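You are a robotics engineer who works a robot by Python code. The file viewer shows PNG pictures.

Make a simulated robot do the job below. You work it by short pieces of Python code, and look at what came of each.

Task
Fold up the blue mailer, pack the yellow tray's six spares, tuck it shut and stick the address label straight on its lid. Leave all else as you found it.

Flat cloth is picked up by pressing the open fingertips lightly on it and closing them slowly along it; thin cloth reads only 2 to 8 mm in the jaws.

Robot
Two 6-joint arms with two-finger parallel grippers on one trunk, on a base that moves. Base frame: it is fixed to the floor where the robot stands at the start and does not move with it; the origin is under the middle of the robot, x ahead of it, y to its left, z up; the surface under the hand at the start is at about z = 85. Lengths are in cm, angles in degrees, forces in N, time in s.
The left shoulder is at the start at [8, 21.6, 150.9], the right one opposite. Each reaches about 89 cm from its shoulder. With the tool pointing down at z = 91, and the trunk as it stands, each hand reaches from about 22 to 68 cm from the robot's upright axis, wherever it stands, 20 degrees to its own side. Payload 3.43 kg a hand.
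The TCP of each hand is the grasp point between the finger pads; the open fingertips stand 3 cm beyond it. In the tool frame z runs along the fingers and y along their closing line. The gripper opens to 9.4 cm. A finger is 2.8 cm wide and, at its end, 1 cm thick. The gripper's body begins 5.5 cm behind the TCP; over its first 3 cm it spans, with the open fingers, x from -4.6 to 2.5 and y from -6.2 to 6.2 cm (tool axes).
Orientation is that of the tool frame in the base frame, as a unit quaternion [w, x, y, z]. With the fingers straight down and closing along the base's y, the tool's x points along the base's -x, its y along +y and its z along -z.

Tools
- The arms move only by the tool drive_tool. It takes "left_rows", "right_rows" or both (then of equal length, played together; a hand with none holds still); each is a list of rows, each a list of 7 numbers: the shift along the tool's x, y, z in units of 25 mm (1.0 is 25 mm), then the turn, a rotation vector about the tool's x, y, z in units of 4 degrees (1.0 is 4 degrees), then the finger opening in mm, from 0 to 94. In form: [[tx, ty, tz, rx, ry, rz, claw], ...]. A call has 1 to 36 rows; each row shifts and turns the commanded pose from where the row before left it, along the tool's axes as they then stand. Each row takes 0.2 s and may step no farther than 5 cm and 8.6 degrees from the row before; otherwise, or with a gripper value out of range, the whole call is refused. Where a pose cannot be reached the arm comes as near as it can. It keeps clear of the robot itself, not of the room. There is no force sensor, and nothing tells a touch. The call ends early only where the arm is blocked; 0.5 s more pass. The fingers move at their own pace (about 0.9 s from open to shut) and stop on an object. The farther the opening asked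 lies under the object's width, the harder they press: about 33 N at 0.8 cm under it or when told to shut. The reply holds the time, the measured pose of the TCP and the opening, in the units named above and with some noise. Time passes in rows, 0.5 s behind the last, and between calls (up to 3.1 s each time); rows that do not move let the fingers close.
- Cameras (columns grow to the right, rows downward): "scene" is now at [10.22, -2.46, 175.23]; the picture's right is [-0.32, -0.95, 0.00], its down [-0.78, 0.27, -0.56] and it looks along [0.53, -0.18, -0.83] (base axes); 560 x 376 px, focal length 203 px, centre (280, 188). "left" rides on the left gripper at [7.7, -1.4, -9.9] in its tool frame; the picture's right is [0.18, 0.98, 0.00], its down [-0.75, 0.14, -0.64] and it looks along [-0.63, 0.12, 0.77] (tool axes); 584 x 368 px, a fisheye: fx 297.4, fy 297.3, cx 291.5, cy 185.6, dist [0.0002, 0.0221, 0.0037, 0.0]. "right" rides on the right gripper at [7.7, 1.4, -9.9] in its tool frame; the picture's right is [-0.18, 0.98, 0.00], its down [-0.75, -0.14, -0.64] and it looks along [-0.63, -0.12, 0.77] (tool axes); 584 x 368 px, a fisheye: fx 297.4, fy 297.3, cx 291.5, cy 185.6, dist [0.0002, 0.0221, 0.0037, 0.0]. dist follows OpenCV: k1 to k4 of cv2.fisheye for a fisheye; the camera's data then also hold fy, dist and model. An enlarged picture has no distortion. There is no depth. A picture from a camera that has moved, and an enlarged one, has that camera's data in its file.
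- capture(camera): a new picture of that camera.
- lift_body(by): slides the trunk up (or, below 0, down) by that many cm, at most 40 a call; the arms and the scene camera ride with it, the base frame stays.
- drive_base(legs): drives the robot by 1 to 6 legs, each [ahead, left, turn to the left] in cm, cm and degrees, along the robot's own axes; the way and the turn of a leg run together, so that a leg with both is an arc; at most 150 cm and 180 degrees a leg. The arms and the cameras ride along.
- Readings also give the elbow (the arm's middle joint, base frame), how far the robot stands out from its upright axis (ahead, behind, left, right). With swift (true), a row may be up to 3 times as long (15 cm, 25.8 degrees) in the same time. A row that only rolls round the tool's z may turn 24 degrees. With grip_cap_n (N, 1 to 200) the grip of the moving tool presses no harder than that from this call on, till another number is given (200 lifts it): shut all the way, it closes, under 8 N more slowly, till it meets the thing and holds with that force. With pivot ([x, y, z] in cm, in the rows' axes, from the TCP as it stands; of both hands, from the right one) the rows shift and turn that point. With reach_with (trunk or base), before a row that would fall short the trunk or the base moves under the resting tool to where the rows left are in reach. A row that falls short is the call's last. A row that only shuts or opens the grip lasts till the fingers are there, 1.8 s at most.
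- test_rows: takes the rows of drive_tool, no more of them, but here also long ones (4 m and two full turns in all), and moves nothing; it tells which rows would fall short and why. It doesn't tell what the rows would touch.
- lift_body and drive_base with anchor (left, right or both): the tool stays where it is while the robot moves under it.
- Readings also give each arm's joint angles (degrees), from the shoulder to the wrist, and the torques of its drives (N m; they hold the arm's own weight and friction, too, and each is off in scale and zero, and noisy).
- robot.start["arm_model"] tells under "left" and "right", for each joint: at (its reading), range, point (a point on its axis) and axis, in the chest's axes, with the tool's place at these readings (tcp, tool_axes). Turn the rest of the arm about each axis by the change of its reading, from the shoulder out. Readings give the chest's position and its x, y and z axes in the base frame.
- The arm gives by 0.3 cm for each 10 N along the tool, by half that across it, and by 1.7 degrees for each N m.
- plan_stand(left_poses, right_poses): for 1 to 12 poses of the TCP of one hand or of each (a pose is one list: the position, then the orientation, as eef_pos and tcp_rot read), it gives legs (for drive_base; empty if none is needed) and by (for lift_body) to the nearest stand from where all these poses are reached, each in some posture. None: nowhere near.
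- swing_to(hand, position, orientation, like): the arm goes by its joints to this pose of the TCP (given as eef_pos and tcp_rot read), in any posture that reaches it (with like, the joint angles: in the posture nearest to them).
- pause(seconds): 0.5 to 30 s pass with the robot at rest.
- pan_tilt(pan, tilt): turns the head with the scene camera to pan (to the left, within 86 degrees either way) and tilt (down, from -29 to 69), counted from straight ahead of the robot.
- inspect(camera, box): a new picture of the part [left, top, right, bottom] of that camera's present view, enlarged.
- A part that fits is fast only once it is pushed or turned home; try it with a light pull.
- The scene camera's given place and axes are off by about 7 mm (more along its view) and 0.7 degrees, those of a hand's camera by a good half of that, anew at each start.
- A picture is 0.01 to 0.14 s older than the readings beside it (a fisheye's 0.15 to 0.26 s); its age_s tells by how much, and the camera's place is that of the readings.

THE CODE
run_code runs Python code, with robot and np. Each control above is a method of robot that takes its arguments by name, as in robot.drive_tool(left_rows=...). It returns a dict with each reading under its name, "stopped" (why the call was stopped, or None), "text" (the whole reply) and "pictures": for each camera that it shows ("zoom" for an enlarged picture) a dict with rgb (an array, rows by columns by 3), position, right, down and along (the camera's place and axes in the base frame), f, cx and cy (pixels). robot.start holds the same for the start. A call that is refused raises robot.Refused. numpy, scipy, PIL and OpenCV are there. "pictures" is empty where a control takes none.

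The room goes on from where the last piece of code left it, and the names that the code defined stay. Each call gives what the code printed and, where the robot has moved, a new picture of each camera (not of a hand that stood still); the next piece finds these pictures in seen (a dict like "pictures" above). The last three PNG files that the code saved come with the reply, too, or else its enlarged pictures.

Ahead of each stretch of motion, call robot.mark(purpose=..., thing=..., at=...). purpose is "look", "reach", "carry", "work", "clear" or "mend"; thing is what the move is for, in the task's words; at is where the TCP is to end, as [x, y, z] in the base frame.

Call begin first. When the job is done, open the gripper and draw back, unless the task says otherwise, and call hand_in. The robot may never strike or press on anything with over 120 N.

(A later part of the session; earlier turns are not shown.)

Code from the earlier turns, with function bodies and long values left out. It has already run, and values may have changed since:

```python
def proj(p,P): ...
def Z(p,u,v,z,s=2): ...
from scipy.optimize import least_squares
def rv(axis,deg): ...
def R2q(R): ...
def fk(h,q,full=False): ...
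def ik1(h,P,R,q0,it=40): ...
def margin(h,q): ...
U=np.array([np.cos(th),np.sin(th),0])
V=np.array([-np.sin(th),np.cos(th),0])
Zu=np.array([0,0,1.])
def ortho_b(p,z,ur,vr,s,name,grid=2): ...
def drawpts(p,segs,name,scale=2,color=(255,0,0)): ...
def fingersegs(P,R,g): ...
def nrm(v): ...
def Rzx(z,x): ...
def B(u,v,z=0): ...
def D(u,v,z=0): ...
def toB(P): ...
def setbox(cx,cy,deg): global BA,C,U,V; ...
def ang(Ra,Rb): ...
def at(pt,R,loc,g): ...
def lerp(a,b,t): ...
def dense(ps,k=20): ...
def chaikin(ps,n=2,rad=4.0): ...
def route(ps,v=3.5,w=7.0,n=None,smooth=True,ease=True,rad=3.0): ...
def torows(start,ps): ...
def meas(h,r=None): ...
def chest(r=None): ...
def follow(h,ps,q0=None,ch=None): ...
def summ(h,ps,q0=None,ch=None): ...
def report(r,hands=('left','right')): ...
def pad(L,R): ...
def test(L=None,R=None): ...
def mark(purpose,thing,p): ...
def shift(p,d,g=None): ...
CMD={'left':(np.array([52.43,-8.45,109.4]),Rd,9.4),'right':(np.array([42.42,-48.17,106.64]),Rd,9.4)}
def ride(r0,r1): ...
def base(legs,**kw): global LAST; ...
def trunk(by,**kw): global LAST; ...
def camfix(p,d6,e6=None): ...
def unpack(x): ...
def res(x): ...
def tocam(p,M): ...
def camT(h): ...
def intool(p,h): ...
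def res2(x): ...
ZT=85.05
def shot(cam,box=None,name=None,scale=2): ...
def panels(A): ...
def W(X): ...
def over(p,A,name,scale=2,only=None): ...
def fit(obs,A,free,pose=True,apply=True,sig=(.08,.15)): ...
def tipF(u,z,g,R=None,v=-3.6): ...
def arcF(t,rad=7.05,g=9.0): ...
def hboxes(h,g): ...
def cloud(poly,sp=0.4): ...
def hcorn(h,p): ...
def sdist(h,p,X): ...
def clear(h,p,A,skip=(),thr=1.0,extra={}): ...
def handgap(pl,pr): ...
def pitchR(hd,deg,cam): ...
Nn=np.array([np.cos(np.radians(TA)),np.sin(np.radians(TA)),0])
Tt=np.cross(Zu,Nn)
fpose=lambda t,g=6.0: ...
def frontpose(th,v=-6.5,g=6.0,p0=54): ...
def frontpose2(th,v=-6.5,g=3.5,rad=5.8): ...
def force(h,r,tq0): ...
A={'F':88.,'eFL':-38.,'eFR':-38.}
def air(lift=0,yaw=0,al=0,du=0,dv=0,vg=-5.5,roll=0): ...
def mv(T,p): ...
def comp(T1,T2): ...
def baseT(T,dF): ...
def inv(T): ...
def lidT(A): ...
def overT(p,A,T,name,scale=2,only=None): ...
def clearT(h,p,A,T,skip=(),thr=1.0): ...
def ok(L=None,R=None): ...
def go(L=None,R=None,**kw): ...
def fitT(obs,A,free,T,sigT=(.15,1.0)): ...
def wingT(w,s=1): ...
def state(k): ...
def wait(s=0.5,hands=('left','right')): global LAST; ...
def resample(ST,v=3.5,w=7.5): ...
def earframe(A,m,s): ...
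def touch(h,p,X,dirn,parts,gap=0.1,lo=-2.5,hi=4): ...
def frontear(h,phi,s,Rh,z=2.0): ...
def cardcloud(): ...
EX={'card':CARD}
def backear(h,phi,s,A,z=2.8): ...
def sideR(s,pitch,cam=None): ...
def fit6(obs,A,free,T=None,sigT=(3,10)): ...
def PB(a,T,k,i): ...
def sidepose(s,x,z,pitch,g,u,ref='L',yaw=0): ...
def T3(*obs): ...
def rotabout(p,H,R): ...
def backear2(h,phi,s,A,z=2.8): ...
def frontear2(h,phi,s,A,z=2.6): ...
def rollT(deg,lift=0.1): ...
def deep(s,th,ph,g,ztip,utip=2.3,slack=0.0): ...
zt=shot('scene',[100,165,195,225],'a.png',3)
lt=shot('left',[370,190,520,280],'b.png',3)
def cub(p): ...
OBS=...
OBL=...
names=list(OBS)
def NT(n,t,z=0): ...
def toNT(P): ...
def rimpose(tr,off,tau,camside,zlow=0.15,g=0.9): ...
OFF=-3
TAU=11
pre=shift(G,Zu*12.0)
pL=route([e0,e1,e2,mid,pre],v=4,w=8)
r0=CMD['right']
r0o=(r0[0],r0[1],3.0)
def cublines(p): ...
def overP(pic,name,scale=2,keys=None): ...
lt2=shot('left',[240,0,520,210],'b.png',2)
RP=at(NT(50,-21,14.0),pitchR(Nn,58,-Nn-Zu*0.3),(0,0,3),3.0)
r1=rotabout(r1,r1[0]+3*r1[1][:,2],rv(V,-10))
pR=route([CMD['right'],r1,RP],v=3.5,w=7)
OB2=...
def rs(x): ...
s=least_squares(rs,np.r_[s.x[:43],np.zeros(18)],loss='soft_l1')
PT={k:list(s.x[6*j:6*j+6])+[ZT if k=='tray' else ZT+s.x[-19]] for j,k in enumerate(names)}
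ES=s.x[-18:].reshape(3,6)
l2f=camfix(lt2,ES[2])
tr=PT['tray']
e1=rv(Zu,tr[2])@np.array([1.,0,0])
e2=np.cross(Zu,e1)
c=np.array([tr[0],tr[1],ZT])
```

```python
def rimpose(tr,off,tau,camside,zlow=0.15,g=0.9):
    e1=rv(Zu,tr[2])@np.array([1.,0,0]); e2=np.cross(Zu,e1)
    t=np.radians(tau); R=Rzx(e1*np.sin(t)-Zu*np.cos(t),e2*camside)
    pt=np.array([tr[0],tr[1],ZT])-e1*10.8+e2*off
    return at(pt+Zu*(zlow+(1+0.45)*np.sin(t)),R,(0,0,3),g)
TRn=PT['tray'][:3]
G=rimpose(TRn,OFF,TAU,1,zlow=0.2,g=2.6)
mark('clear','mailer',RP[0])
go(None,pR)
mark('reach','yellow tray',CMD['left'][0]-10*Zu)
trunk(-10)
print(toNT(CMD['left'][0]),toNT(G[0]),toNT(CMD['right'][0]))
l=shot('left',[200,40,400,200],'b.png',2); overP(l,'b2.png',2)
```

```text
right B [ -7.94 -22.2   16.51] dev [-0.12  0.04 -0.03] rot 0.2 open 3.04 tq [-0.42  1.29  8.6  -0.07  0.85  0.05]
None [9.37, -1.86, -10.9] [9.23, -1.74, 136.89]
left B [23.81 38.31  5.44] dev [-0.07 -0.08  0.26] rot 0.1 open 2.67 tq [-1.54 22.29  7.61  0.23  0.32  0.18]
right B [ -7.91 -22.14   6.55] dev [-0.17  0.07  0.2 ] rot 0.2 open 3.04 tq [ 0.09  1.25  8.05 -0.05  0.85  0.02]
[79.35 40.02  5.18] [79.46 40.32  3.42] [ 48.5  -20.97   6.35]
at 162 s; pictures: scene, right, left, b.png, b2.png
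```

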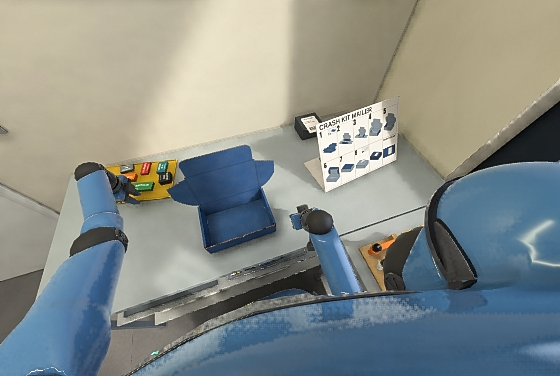

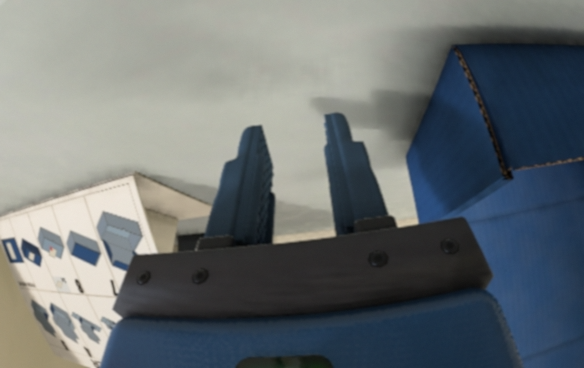

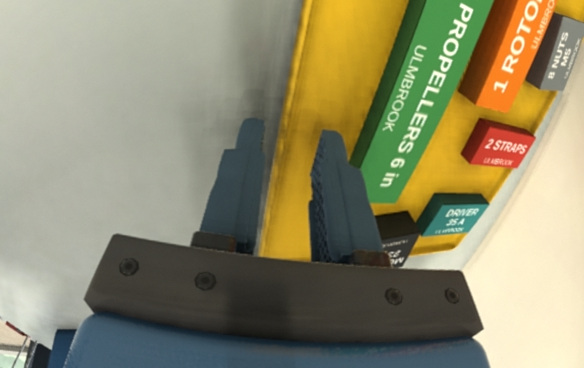

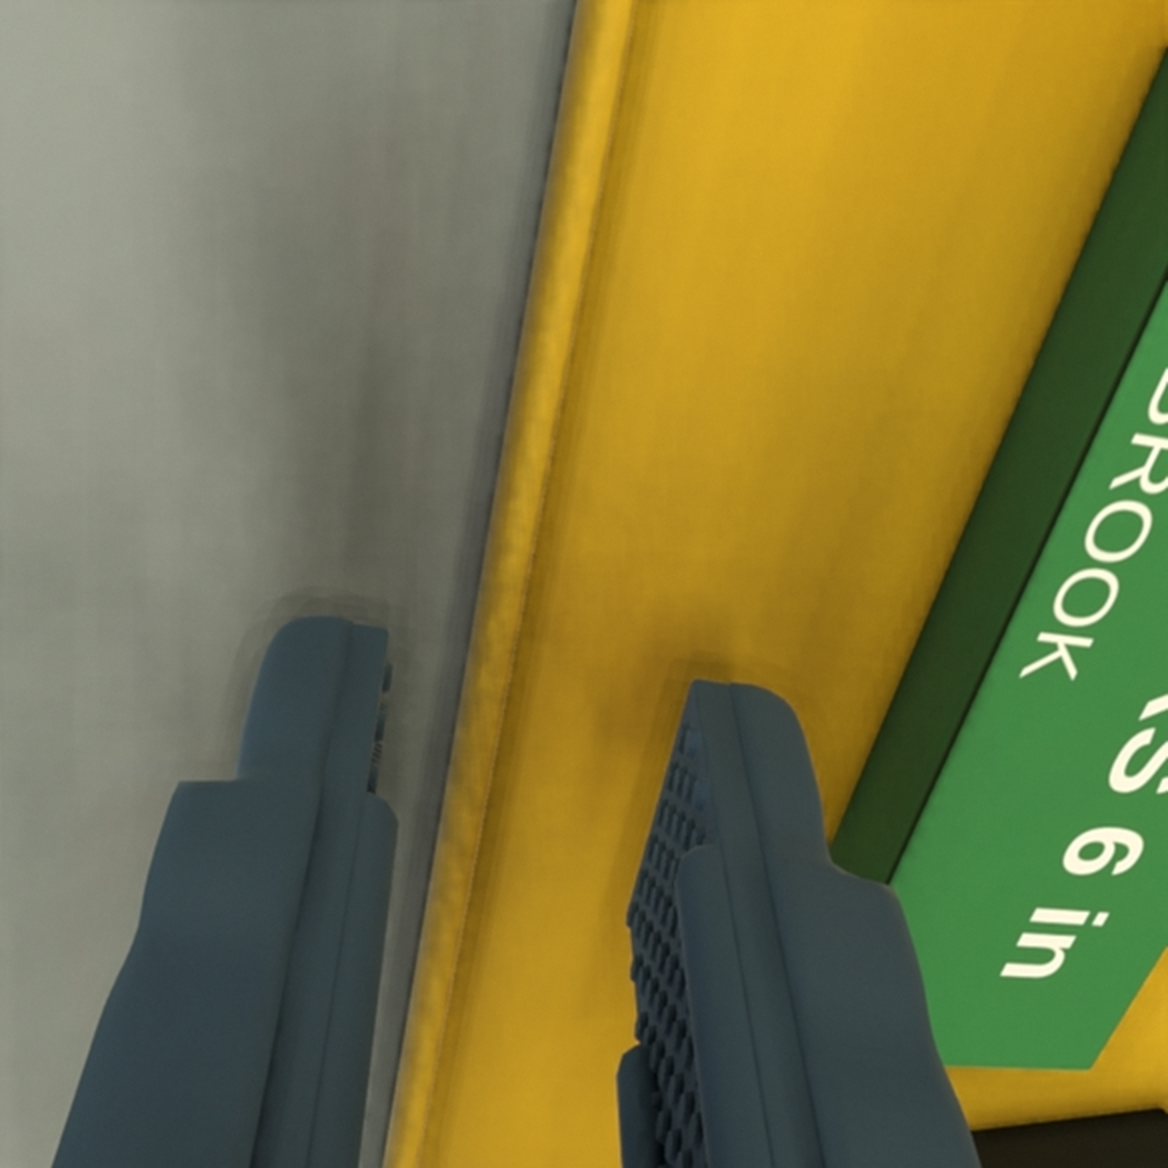

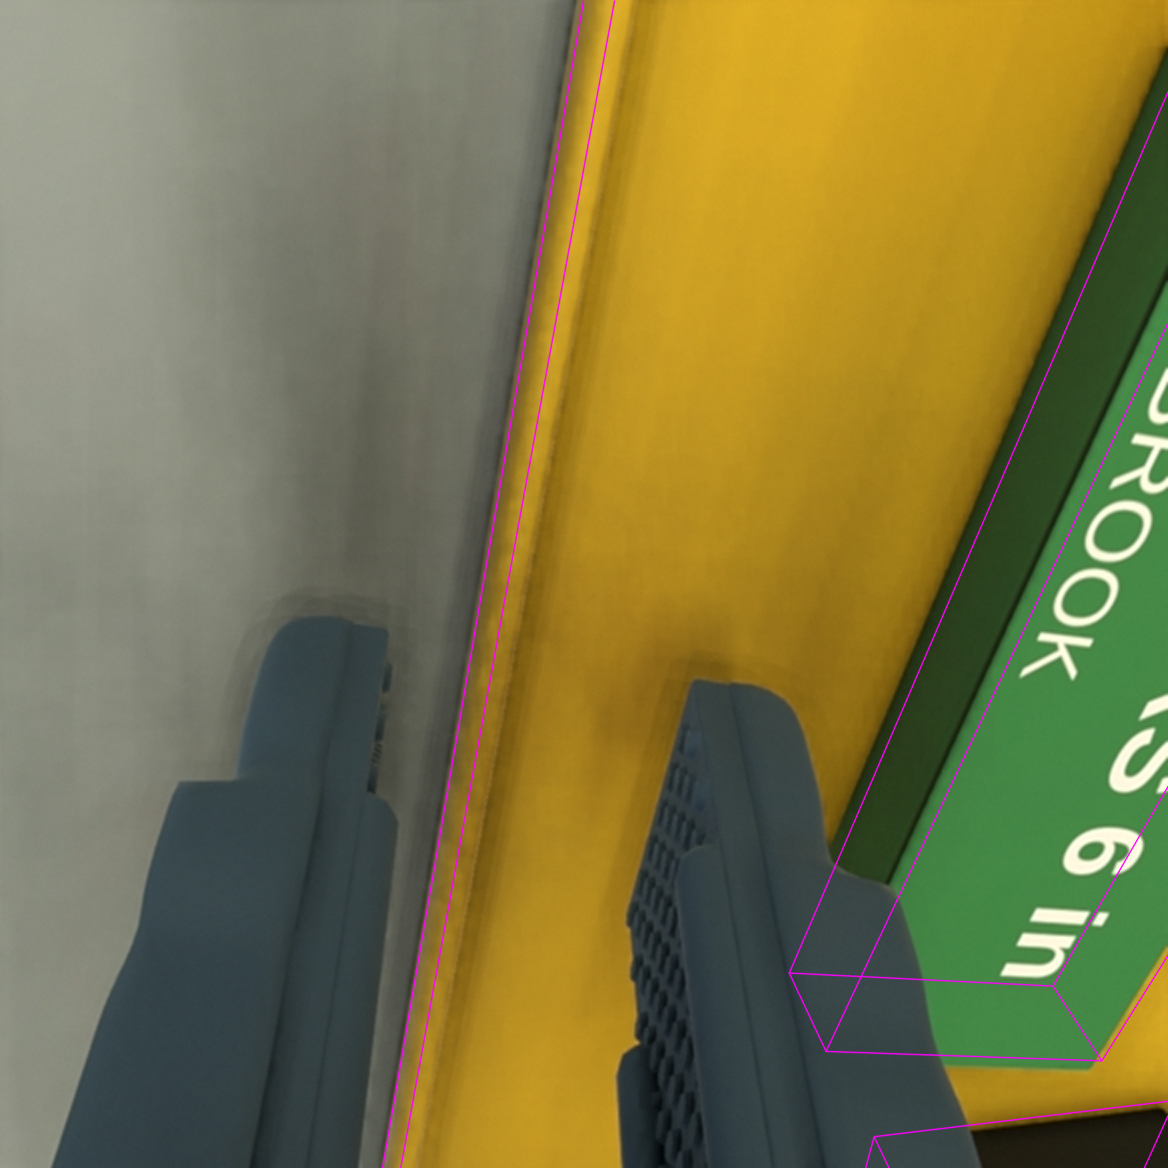

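```python
CMD['left']=shift(pre,-10*Zu); CMD['right']=shift(RP,-10*Zu)
def trunk2(by):
    c={h:CMD[h] for h in CMD}; trunk(by)
    for h in c: CMD[h]=shift(c[h],by*Zu)
DS_low=shot('scene',[280,100,340,150],'a.png',2)
DR_low=shot('right',[150,190,230,260],'c.png',1)
G=rimpose(TRn,OFF,TAU,1,zlow=0.2,g=2.0)
Gc=(G[0],G[1],0.0)
TRp=[*NT(56.5,40)[:2],-10.8]
Gp=rimpose(TRp,OFF,TAU,1,zlow=0.2,g=0.0)
pull=route([Gc,Gp],v=2.5,w=5)
summ('left',pull); print(len(pull))
test(route([CMD['left'],G],n=2)+pull,None)
print([clear('left',a,A,thr=4) for a in pull])
```

```text
left 16 rows err 0.00 margin 13@14 dq 11 elbowz 100 wristz 109 minJ6 75 q@ [  32.   -8.  120.    6. -102. -121.] qend [  33.  -10.  121.    6. -102. -121.]
16
every row is in reach
[['table/f- 0.29'], ['table/f- 0.29'], ['table/f- 0.29'], ['table/f- 0.29'], ['table/f- 0.29'], ['table/f- 0.29'], ['table/f- 0.29'], ['table/f- 0.29'], ['table/f- 0.29'], ['table/f- 0.29'], ['table/f- 0.29'], ['table/f- 0.29'], ['table/f- 0.29'], ['table/f- 0.29'], ['table/f- 0.29'], ['table/f- 0.29']]
at 162 s; pictures: scene, a.png, c.png
```

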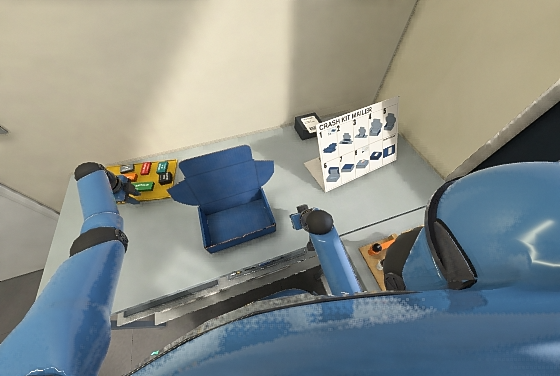

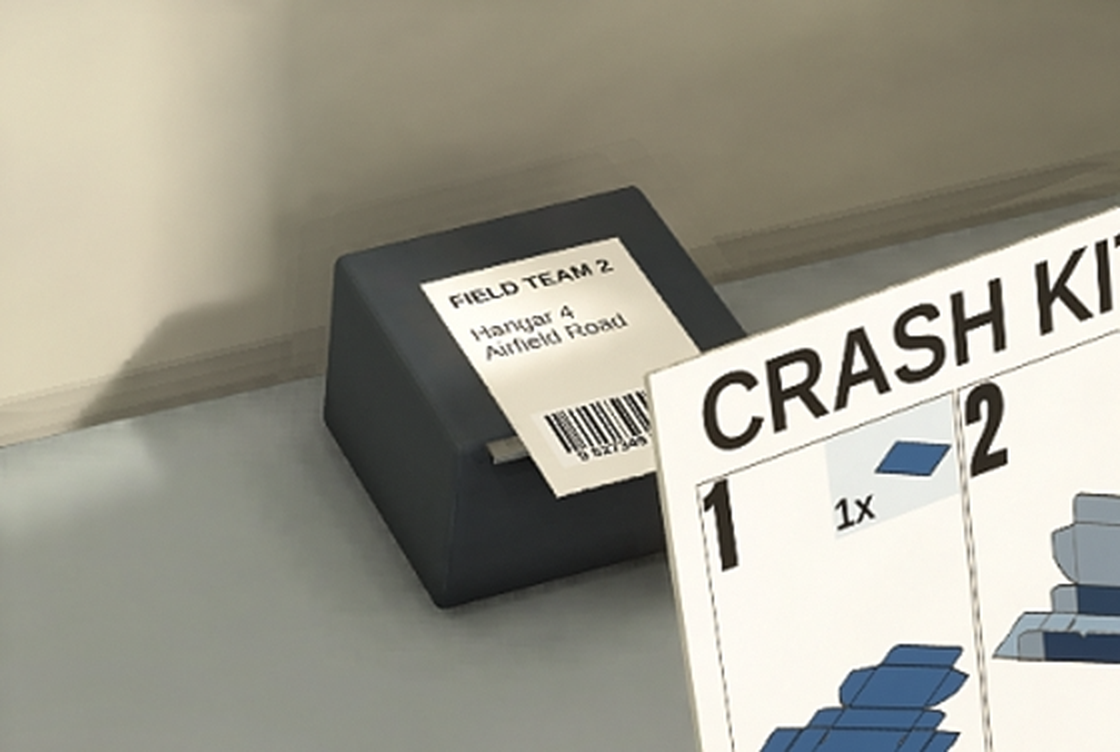

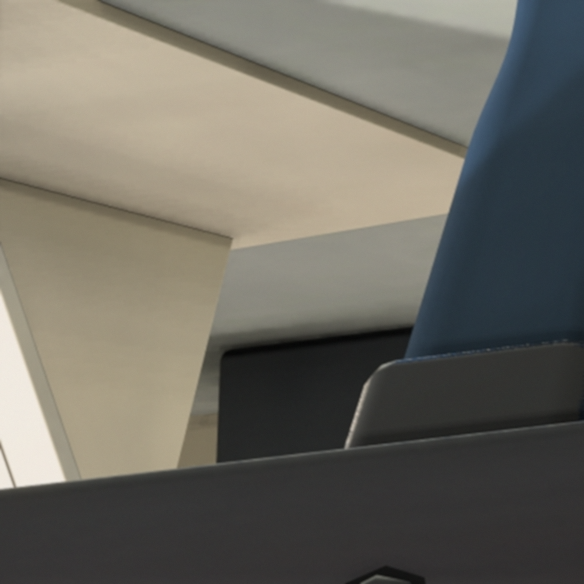

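```python
mark('reach','yellow tray',G[0])
go(route([CMD['left'],G],n=3)+[Gc],None)
l=shot('left',[200,40,400,200],'b.png',1)
```

```text
left B [24.23 38.65  3.35] dev [ 0.24 -0.04 -0.07] rot 0.5 open 0.39 tq [-2.54 22.49  7.3   0.21  0.17  0.15]
at 164 s; pictures: scene, left, b.png
```

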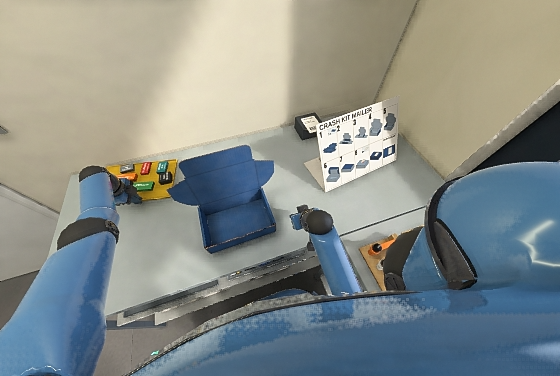

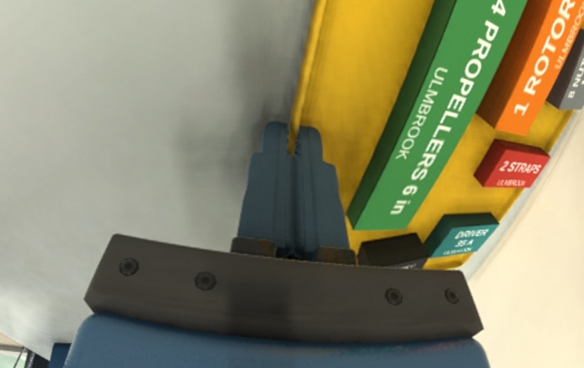

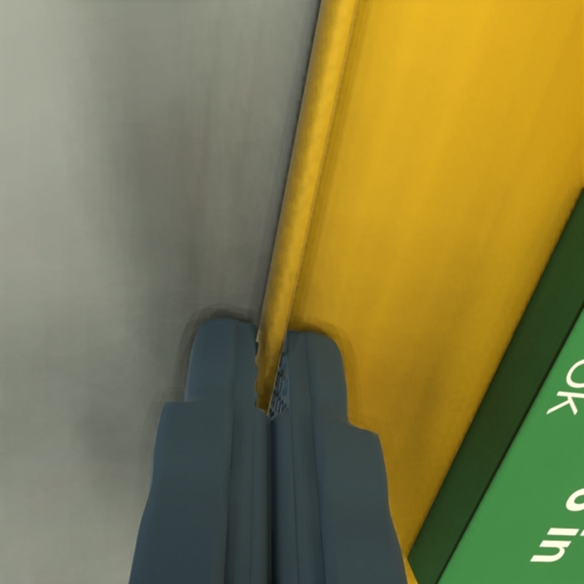

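```python
mark('carry','yellow tray',Gp[0])
go(pull,None)
l=shot('left',[200,0,584,300],'b.png',2)
PT0={k:list(v) for k,v in PT.items()}
def movePT(PTs,a,b):
    R=rv(Zu,b[2]-a[2]); o={}
    for k,v in PTs.items():
        p=R@(np.array([v[0]-a[0],v[1]-a[1],0]))+np.array([b[0],b[1],0]); o[k]=[p[0],p[1],v[2]+b[2]-a[2]]+list(v[3:])
    return o
PT=movePT(PT0,TRn,TRp); overP(l,'b2.png',2)
```

```text
left B [-10.29  35.66   3.43] dev [ 0.08 -0.14  0.01] rot 0.7 open 0.37 tq [-3.38  7.02  8.83  0.25  0.55  0.12]
at 168 s; pictures: scene, left, b.png, b2.png
```

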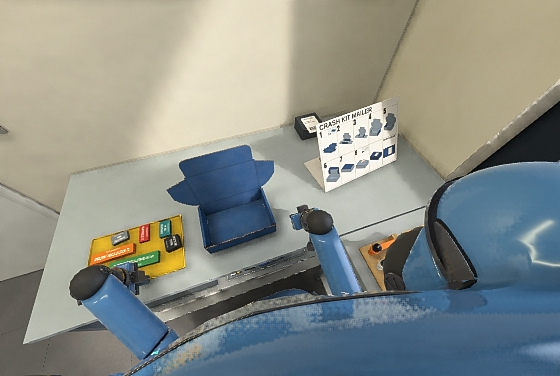

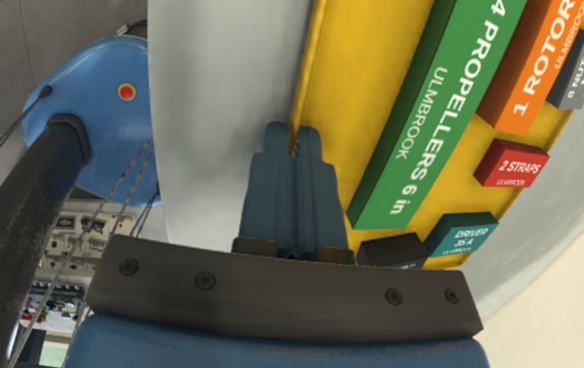

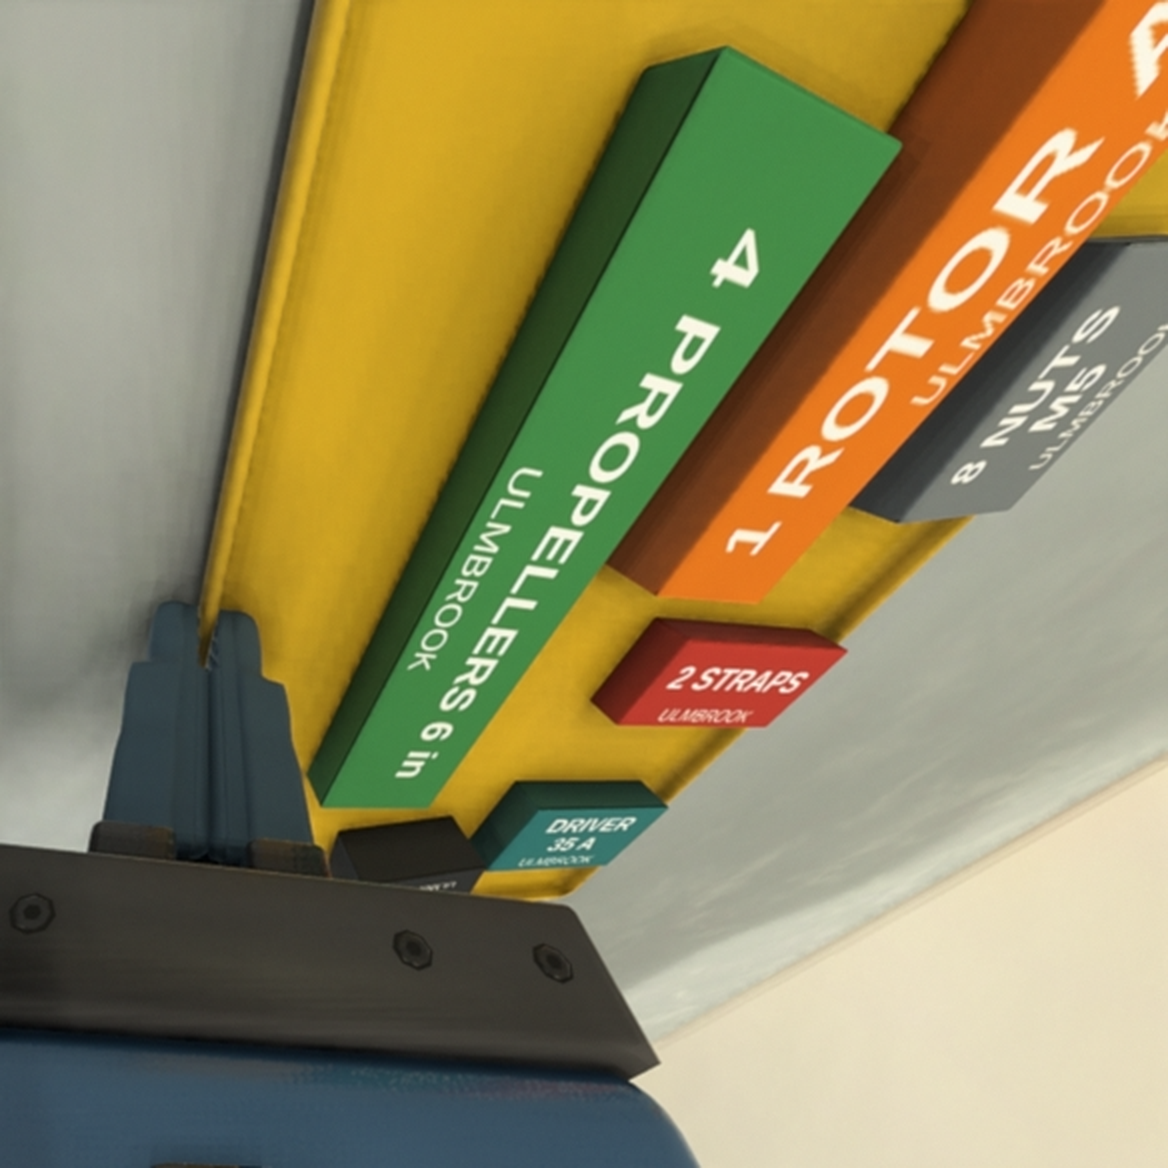

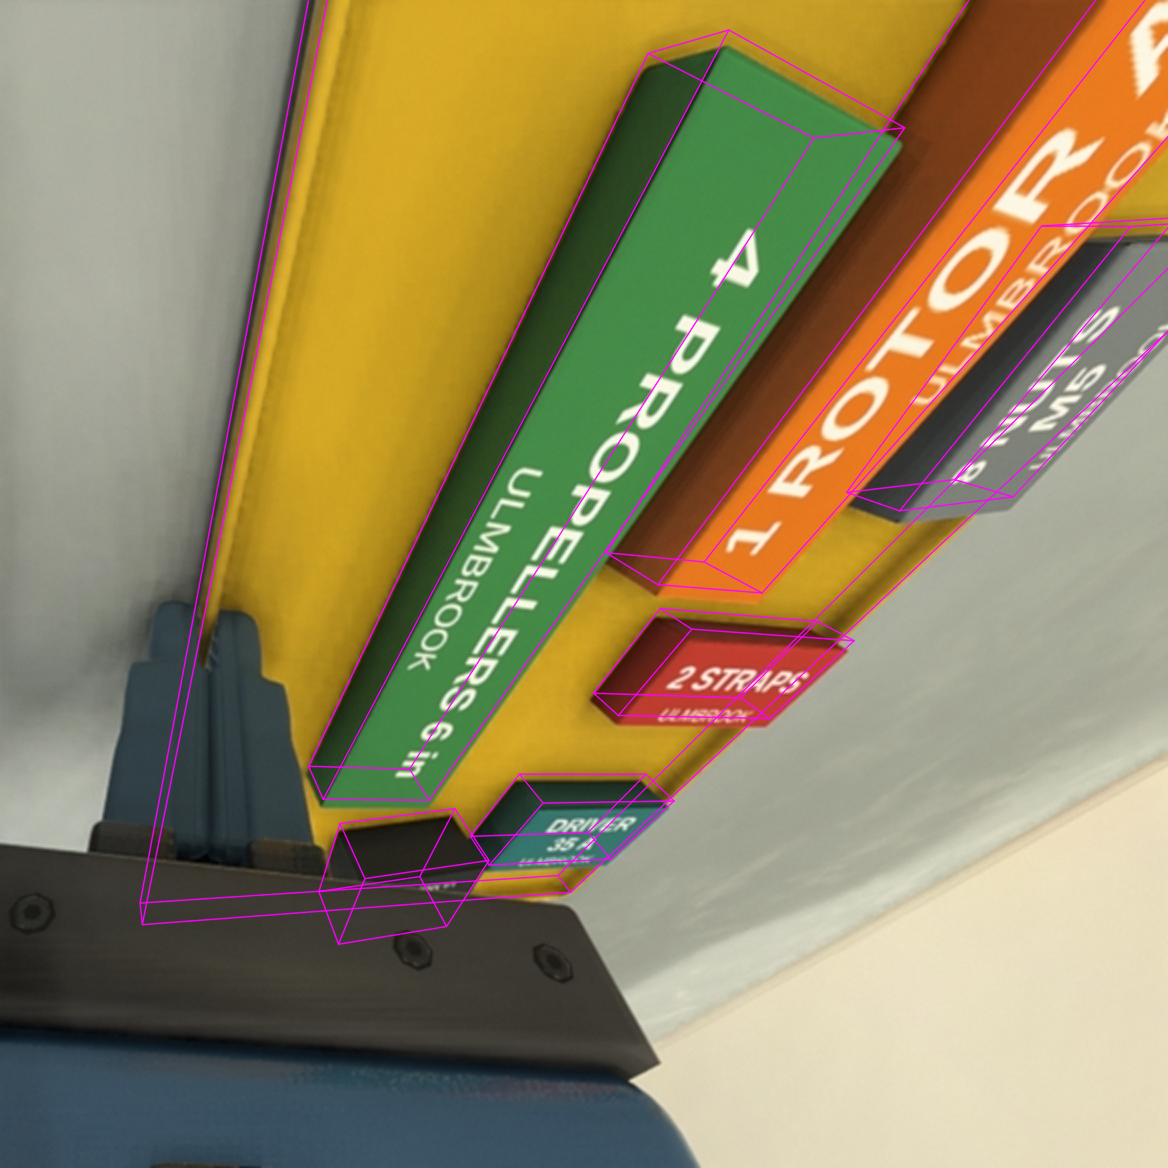

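```python
PT=movePT(PT,TRp,[*(np.array([*TRp[:2],0])-0.22*Tt)[:2],TRp[2]])
zb=shot('scene',[160,135,285,260],'a.png',2); over(zb,A,'a2.png',2,only=['F','B','D','T','wL','wR','base','sL','sR'])
rb=shot('right',[380,20,584,260],'b.png',1); over(rb,A,'b2.png',2,only=['F','B','D','wR','oR','sR'])
for k in names: print(k,toNT(np.array([*PT[k][:2],ZT])).round(2),round(PT[k][2]+10.8,1))
```

```text
green [52.81 40.08  0.  ] -2.5
orange [58.38 47.37  0.  ] 0.9
grey [64.43 45.88  0.  ] 12.3
red [63.53 37.21  0.  ] 0.2
teal [62.77 29.48  0.  ] -0.7
black [55.59 26.69  0.  ] 8.3
tray [56.5  39.78  0.  ] -0.0
at 168 s; pictures: a2.png, b.png, b2.png
```

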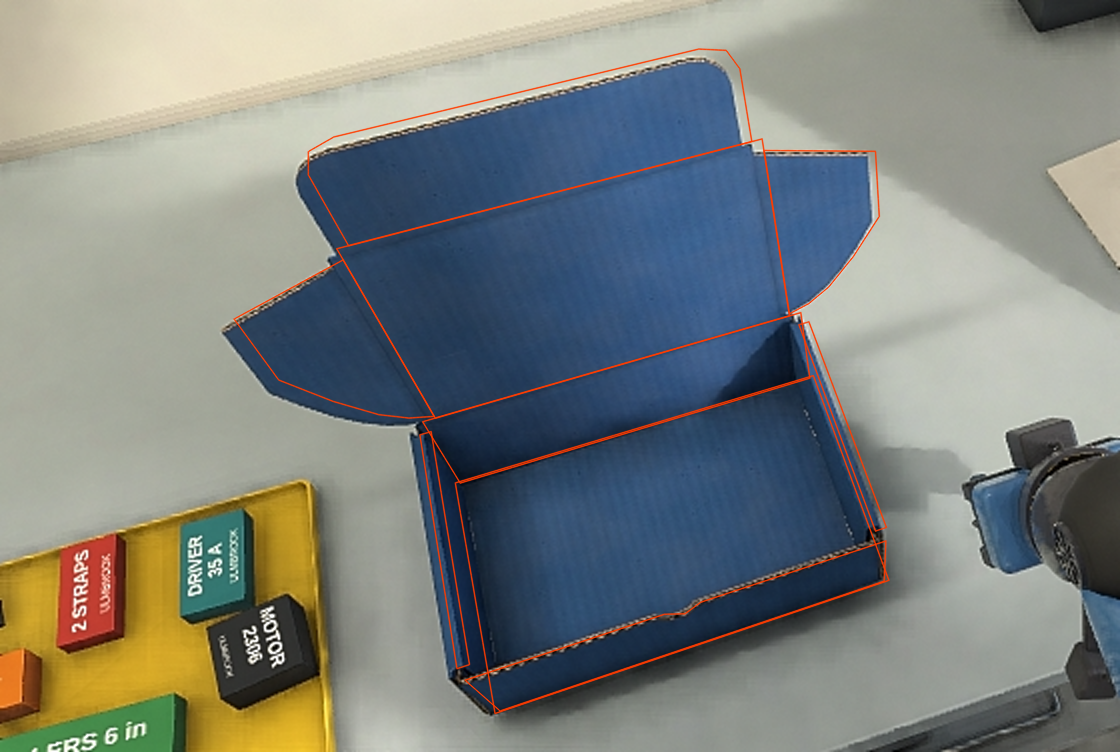

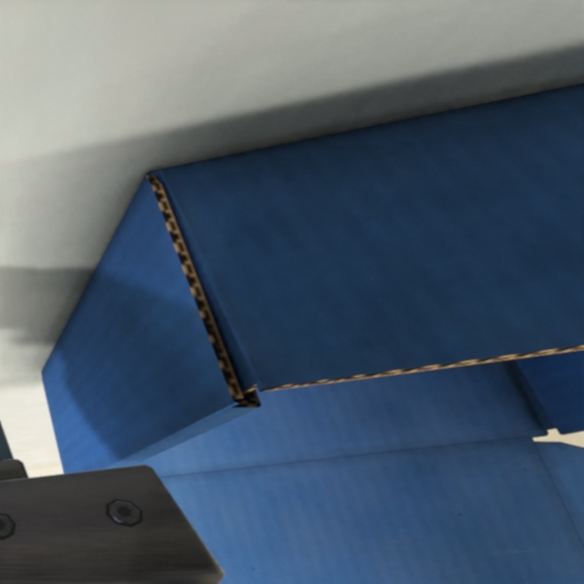

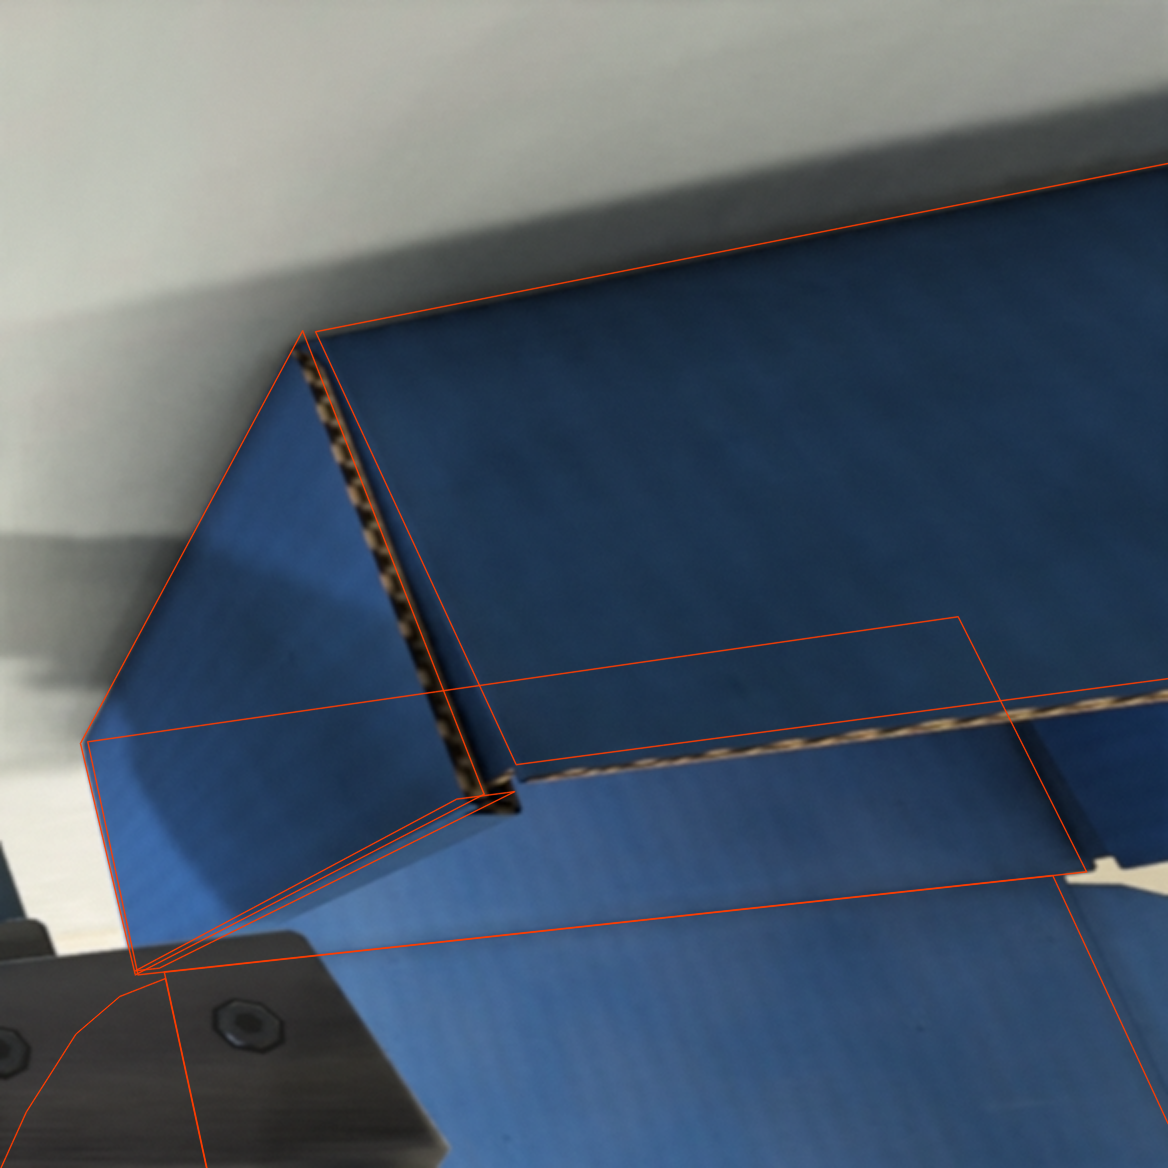

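```python
A['D']=0.5
def axes(k): e1=rv(Zu,PT[k][2])@np.array([1.,0,0]); return e1,np.cross(Zu,e1)
def grasp(k,mode,off=0.0,ztip=0.6,slack=1.2):
    e1,e2=axes(k); c=np.array([PT[k][0],PT[k][1],ZT+ztip])
    if mode=='n': R=Rzx(-Zu,e2); w=PT[k][3]; c=c+e2*off
    else: R=Rzx(-Zu,-e1); w=PT[k][4]; c=c+e1*off
    return at(c,R,(0,0,3),w+slack),w
def local(k,g): return (cub(PT[k])-g[0])@g[1]
def placep(k,g,mode,u,v,zb):
    R=Rzx(-Zu,V) if mode=='n' else Rzx(-Zu,-U)
    bc=local(k,g)[4:].mean(0)
    return (B(u,v,zb)-R@bc,R,g[2])
def cubcloud(c):
    return np.concatenate([cloud(c[i]) for i in ([0,1,2,3],[4,5,6,7],[0,1,5,4],[1,2,6,5],[2,3,7,6],[3,0,4,7])])
def boxd(p,X):
    c=cub(p); e1=rv(Zu,p[2])@np.array([1.,0,0]); Y=(X-c.mean(0))@np.array([e1,np.cross(Zu,e1),Zu]).T; q=np.abs(Y)-np.array(p[3:6])/2
    return float((np.linalg.norm(np.maximum(q,0),axis=1)+np.minimum(q.max(1),0)).min())
def check(ps,k=None,g=None,thr=0.6,skip=()):
    """hand (and held part k) against the box and the other parts"""
    ex={n:cubcloud(cub(PT[n])) for n in PT if n not in ('tray',k) and n not in skip}; c=cub(PT['tray']); ex['rim']=np.concatenate([np.linspace(c[i],c[(i+1)%4],80) for i in range(4)])
    cl={n:W(cloud(x)) for n,x in panels(A).items() if not n.startswith('slot') and n!='base'}; worst={}
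    for i,a in enumerate(dense(ps,2)):
        for s_ in clear('left',a,A,skip=('base',),thr=thr,extra=ex):
            n,d=s_.split(); worst[n]=min(worst.get(n,(9,0)),(float(d),i/2))
        if k:
            Lc=local(k,g); h=np.ptp(Lc,axis=0)/2; m=Lc.mean(0)
            for n,X in {**cl,**ex}.items():
                q=np.abs((X-a[0])@a[1]-m)-h; d=float((np.linalg.norm(np.maximum(q,0),axis=1)+np.minimum(q.max(1),0)).min())
                if d<thr: worst[k+'>'+n]=min(worst.get(k+'>'+n,(9,0)),(round(d,2),i/2))
    print(worst); return worst
g1,w1=grasp('green','n',-1.3)
a0=(CMD['left'][0],CMD['left'][1],1.6)
a1=shift(a0,Zu*2.0,3.0)
a2=shift(g1,Zu*2.3); a2=rotabout(a2,a2[0]+3*a2[1][:,2],rv(V,-6))
pa=[a0]+route([a0,a1,a2,g1],v=2.2,w=5,rad=1.0)
summ('left',pa); check(pa); test(pa,None)
```

```text
left 8 rows err 0.00 margin 4@7 dq 5 elbowz 100 wristz 109 minJ6 102 q@ [  26.    7.  103.   -0. -111. -118.] qend [  26.    7.  103.   -0. -111. -118.]
{'table/f-': (0.13, 0.0), 'green/f+': (0.38, 5.5), 'orange/f+': (0.43, 6.5), 'table/f+': (0.6, 7.0)}
every row is in reach
at 168 s; pictures: scene
```

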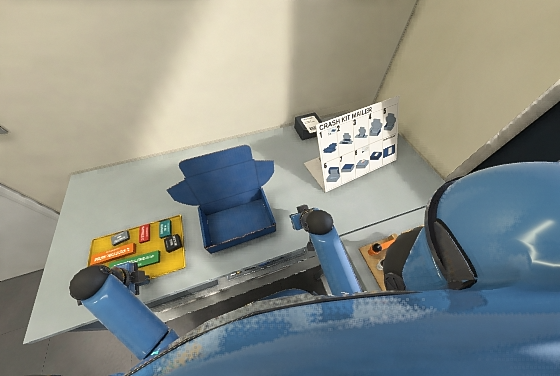

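```python
a1=shift(a0,Zu*2.3,4.5)
a2=shift(g1,Zu*2.7); a2=rotabout(a2,a2[0]+3*a2[1][:,2],rv(V,-6)); a2=shift(a2,0.15*U)
pa=[a0]+route([a0,a1,a2,g1],v=2.0,w=5,rad=0.8)
w=check(pa)
if min(v[0] for k,v in w.items() if not k.startswith('table'))>0.35:
    mark('reach','green propeller pack',g1[0])
    go(pa+[(g1[0],g1[1],w1-0.55)],None)
    l=shot('left',None,'b.png',1); overP(l,'b2.png',2)
```

```text
{'table/f-': (0.13, 0.0), 'orange/f+': (0.41, 7.0), 'green/f-': (0.56, 7.0), 'green/f+': (0.6, 8.0), 'table/f+': (0.6, 8.0)}
left B [-2.5 37.4  3.7] dev [ 0.22 -0.09  0.1 ] rot 0.2 open 4.04 tq [-1.6  11.42  7.64  0.06  0.09  0.11]
at 171 s; pictures: scene, left, b2.png
```

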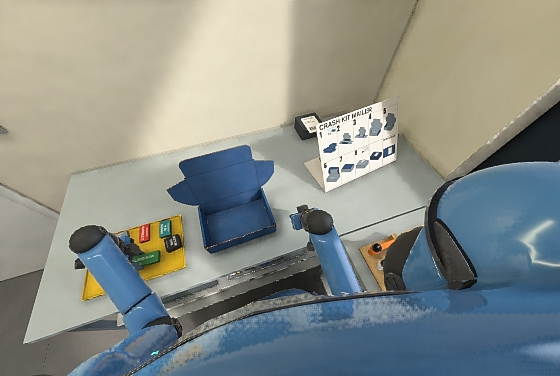

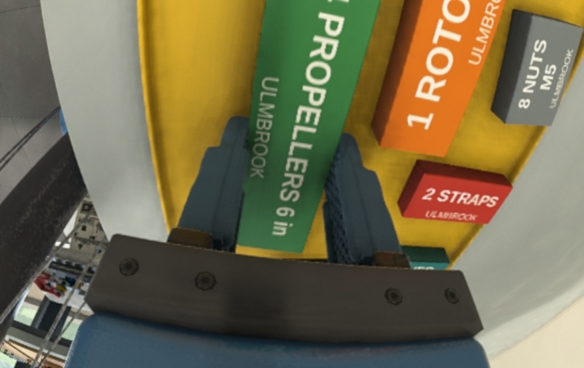

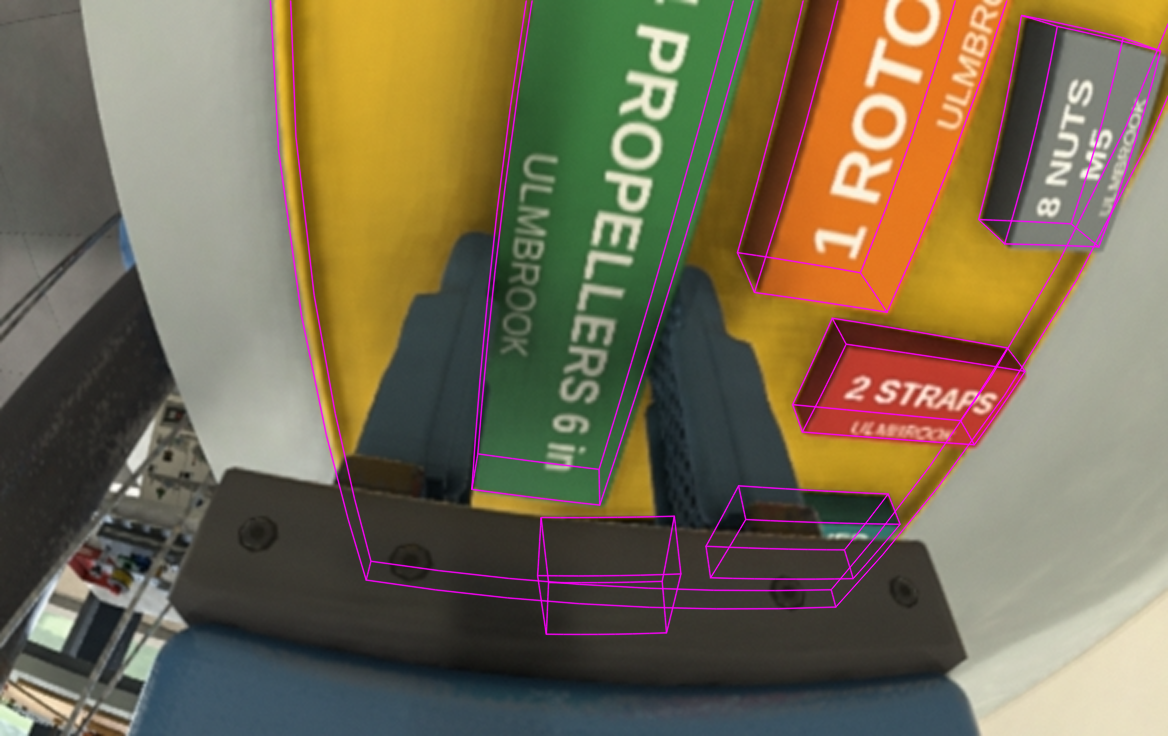

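```python
P1=placep('green',g1,'n',2.9,-2.6,0.27)
mark('carry','green propeller pack',P1[0])
trunk2(10)
gc=w1-0.55
c0=CMD['left']; P1c=(P1[0],P1[1],gc)
c1=shift(P1c,D(-1.2,4.5,9.4)); c2=shift(P1c,D(-0.3,0.6,6.0)); c3=shift(P1c,D(0,0,2.0))
pc=route([c0,c1,c2,c3,P1c],v=4.2,w=7,rad=3)
summ('left',pc); w=check([c0]+pc,'green',g1,thr=0.9)
```

```text
None [9.36, -1.86, -10.9] [9.19, -1.85, 146.7]
left B [-2.7  37.38 13.49] dev [0.06 0.02 0.08] rot 0.2 open 4.04 tq [-2.5  11.9   8.27  0.01 -0.13  0.19]
right B [ -7.89 -22.08  16.39] dev [-0.03  0.28  0.04] rot 0.2 open 3.04 tq [ 0.13  2.02  8.75 -0.03  0.65  0.  ]
left 13 rows err 0.00 margin 4@2 dq 9 elbowz 111 wristz 109 minJ6 87 q@ [  12.    5.  107.   -0. -111. -104.] qend [-30.  21.  66.  -0. -87. -59.]
{'D/rail': (0.78, 13.0), 'table/f+': (0.53, 13.0)}
at 173 s; pictures: scene, right, left
```

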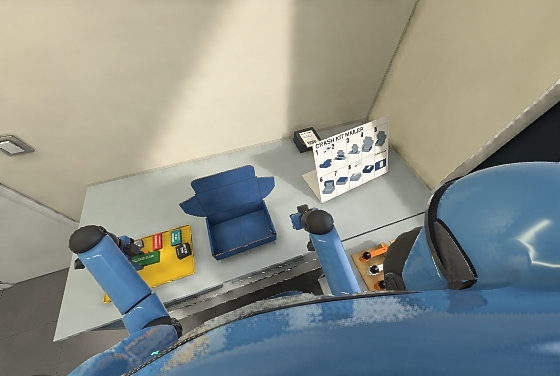

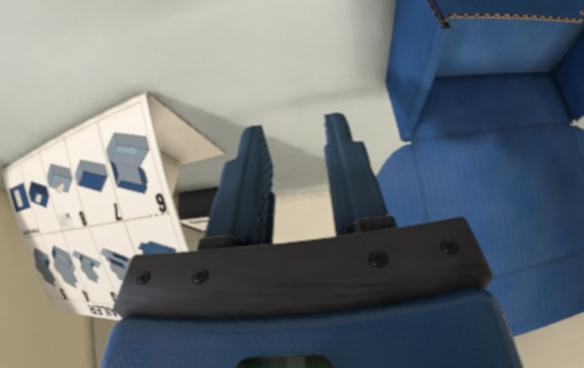

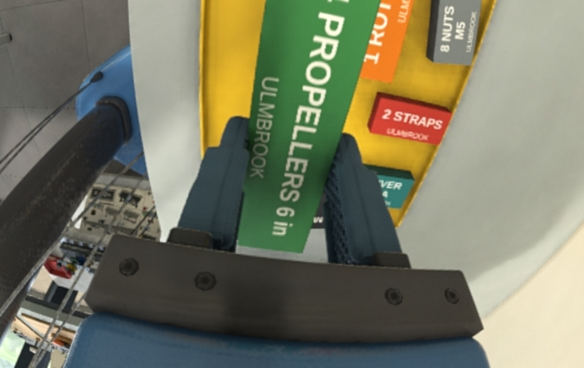

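```python
DR_hi=shot('right',[150,165,240,250],'c.png',2)
go(pc+[(P1[0],P1[1],w1+0.9)],None)
def setplaced(k,g,P):
    c=local(k,g)@P[1].T+P[0]; e=c[3]-c[0]; m=c[4:].mean(0)
    PT[k]=[m[0],m[1],np.degrees(np.arctan2(e[1],e[0])),*PT[k][3:6],m[2]-0.07]
setplaced('green',g1,P1)
l=shot('left',None,'b.png',1); drawpts(l,cublines(PT['green'])+[W(np.r_[x,x[:1]]) for k,x in panels(A).items() if k in('base','B','F')],'b2.png',2,(255,0,255))
```

```text
left B [ 2.82 -4.03  3.22] dev [-0.08 -0.13 -0.31] rot 0.5 open 4.96 tq [-2.07 14.36  7.24  0.    0.06  0.12]
at 177 s; pictures: scene, left, c.png, b2.png
```

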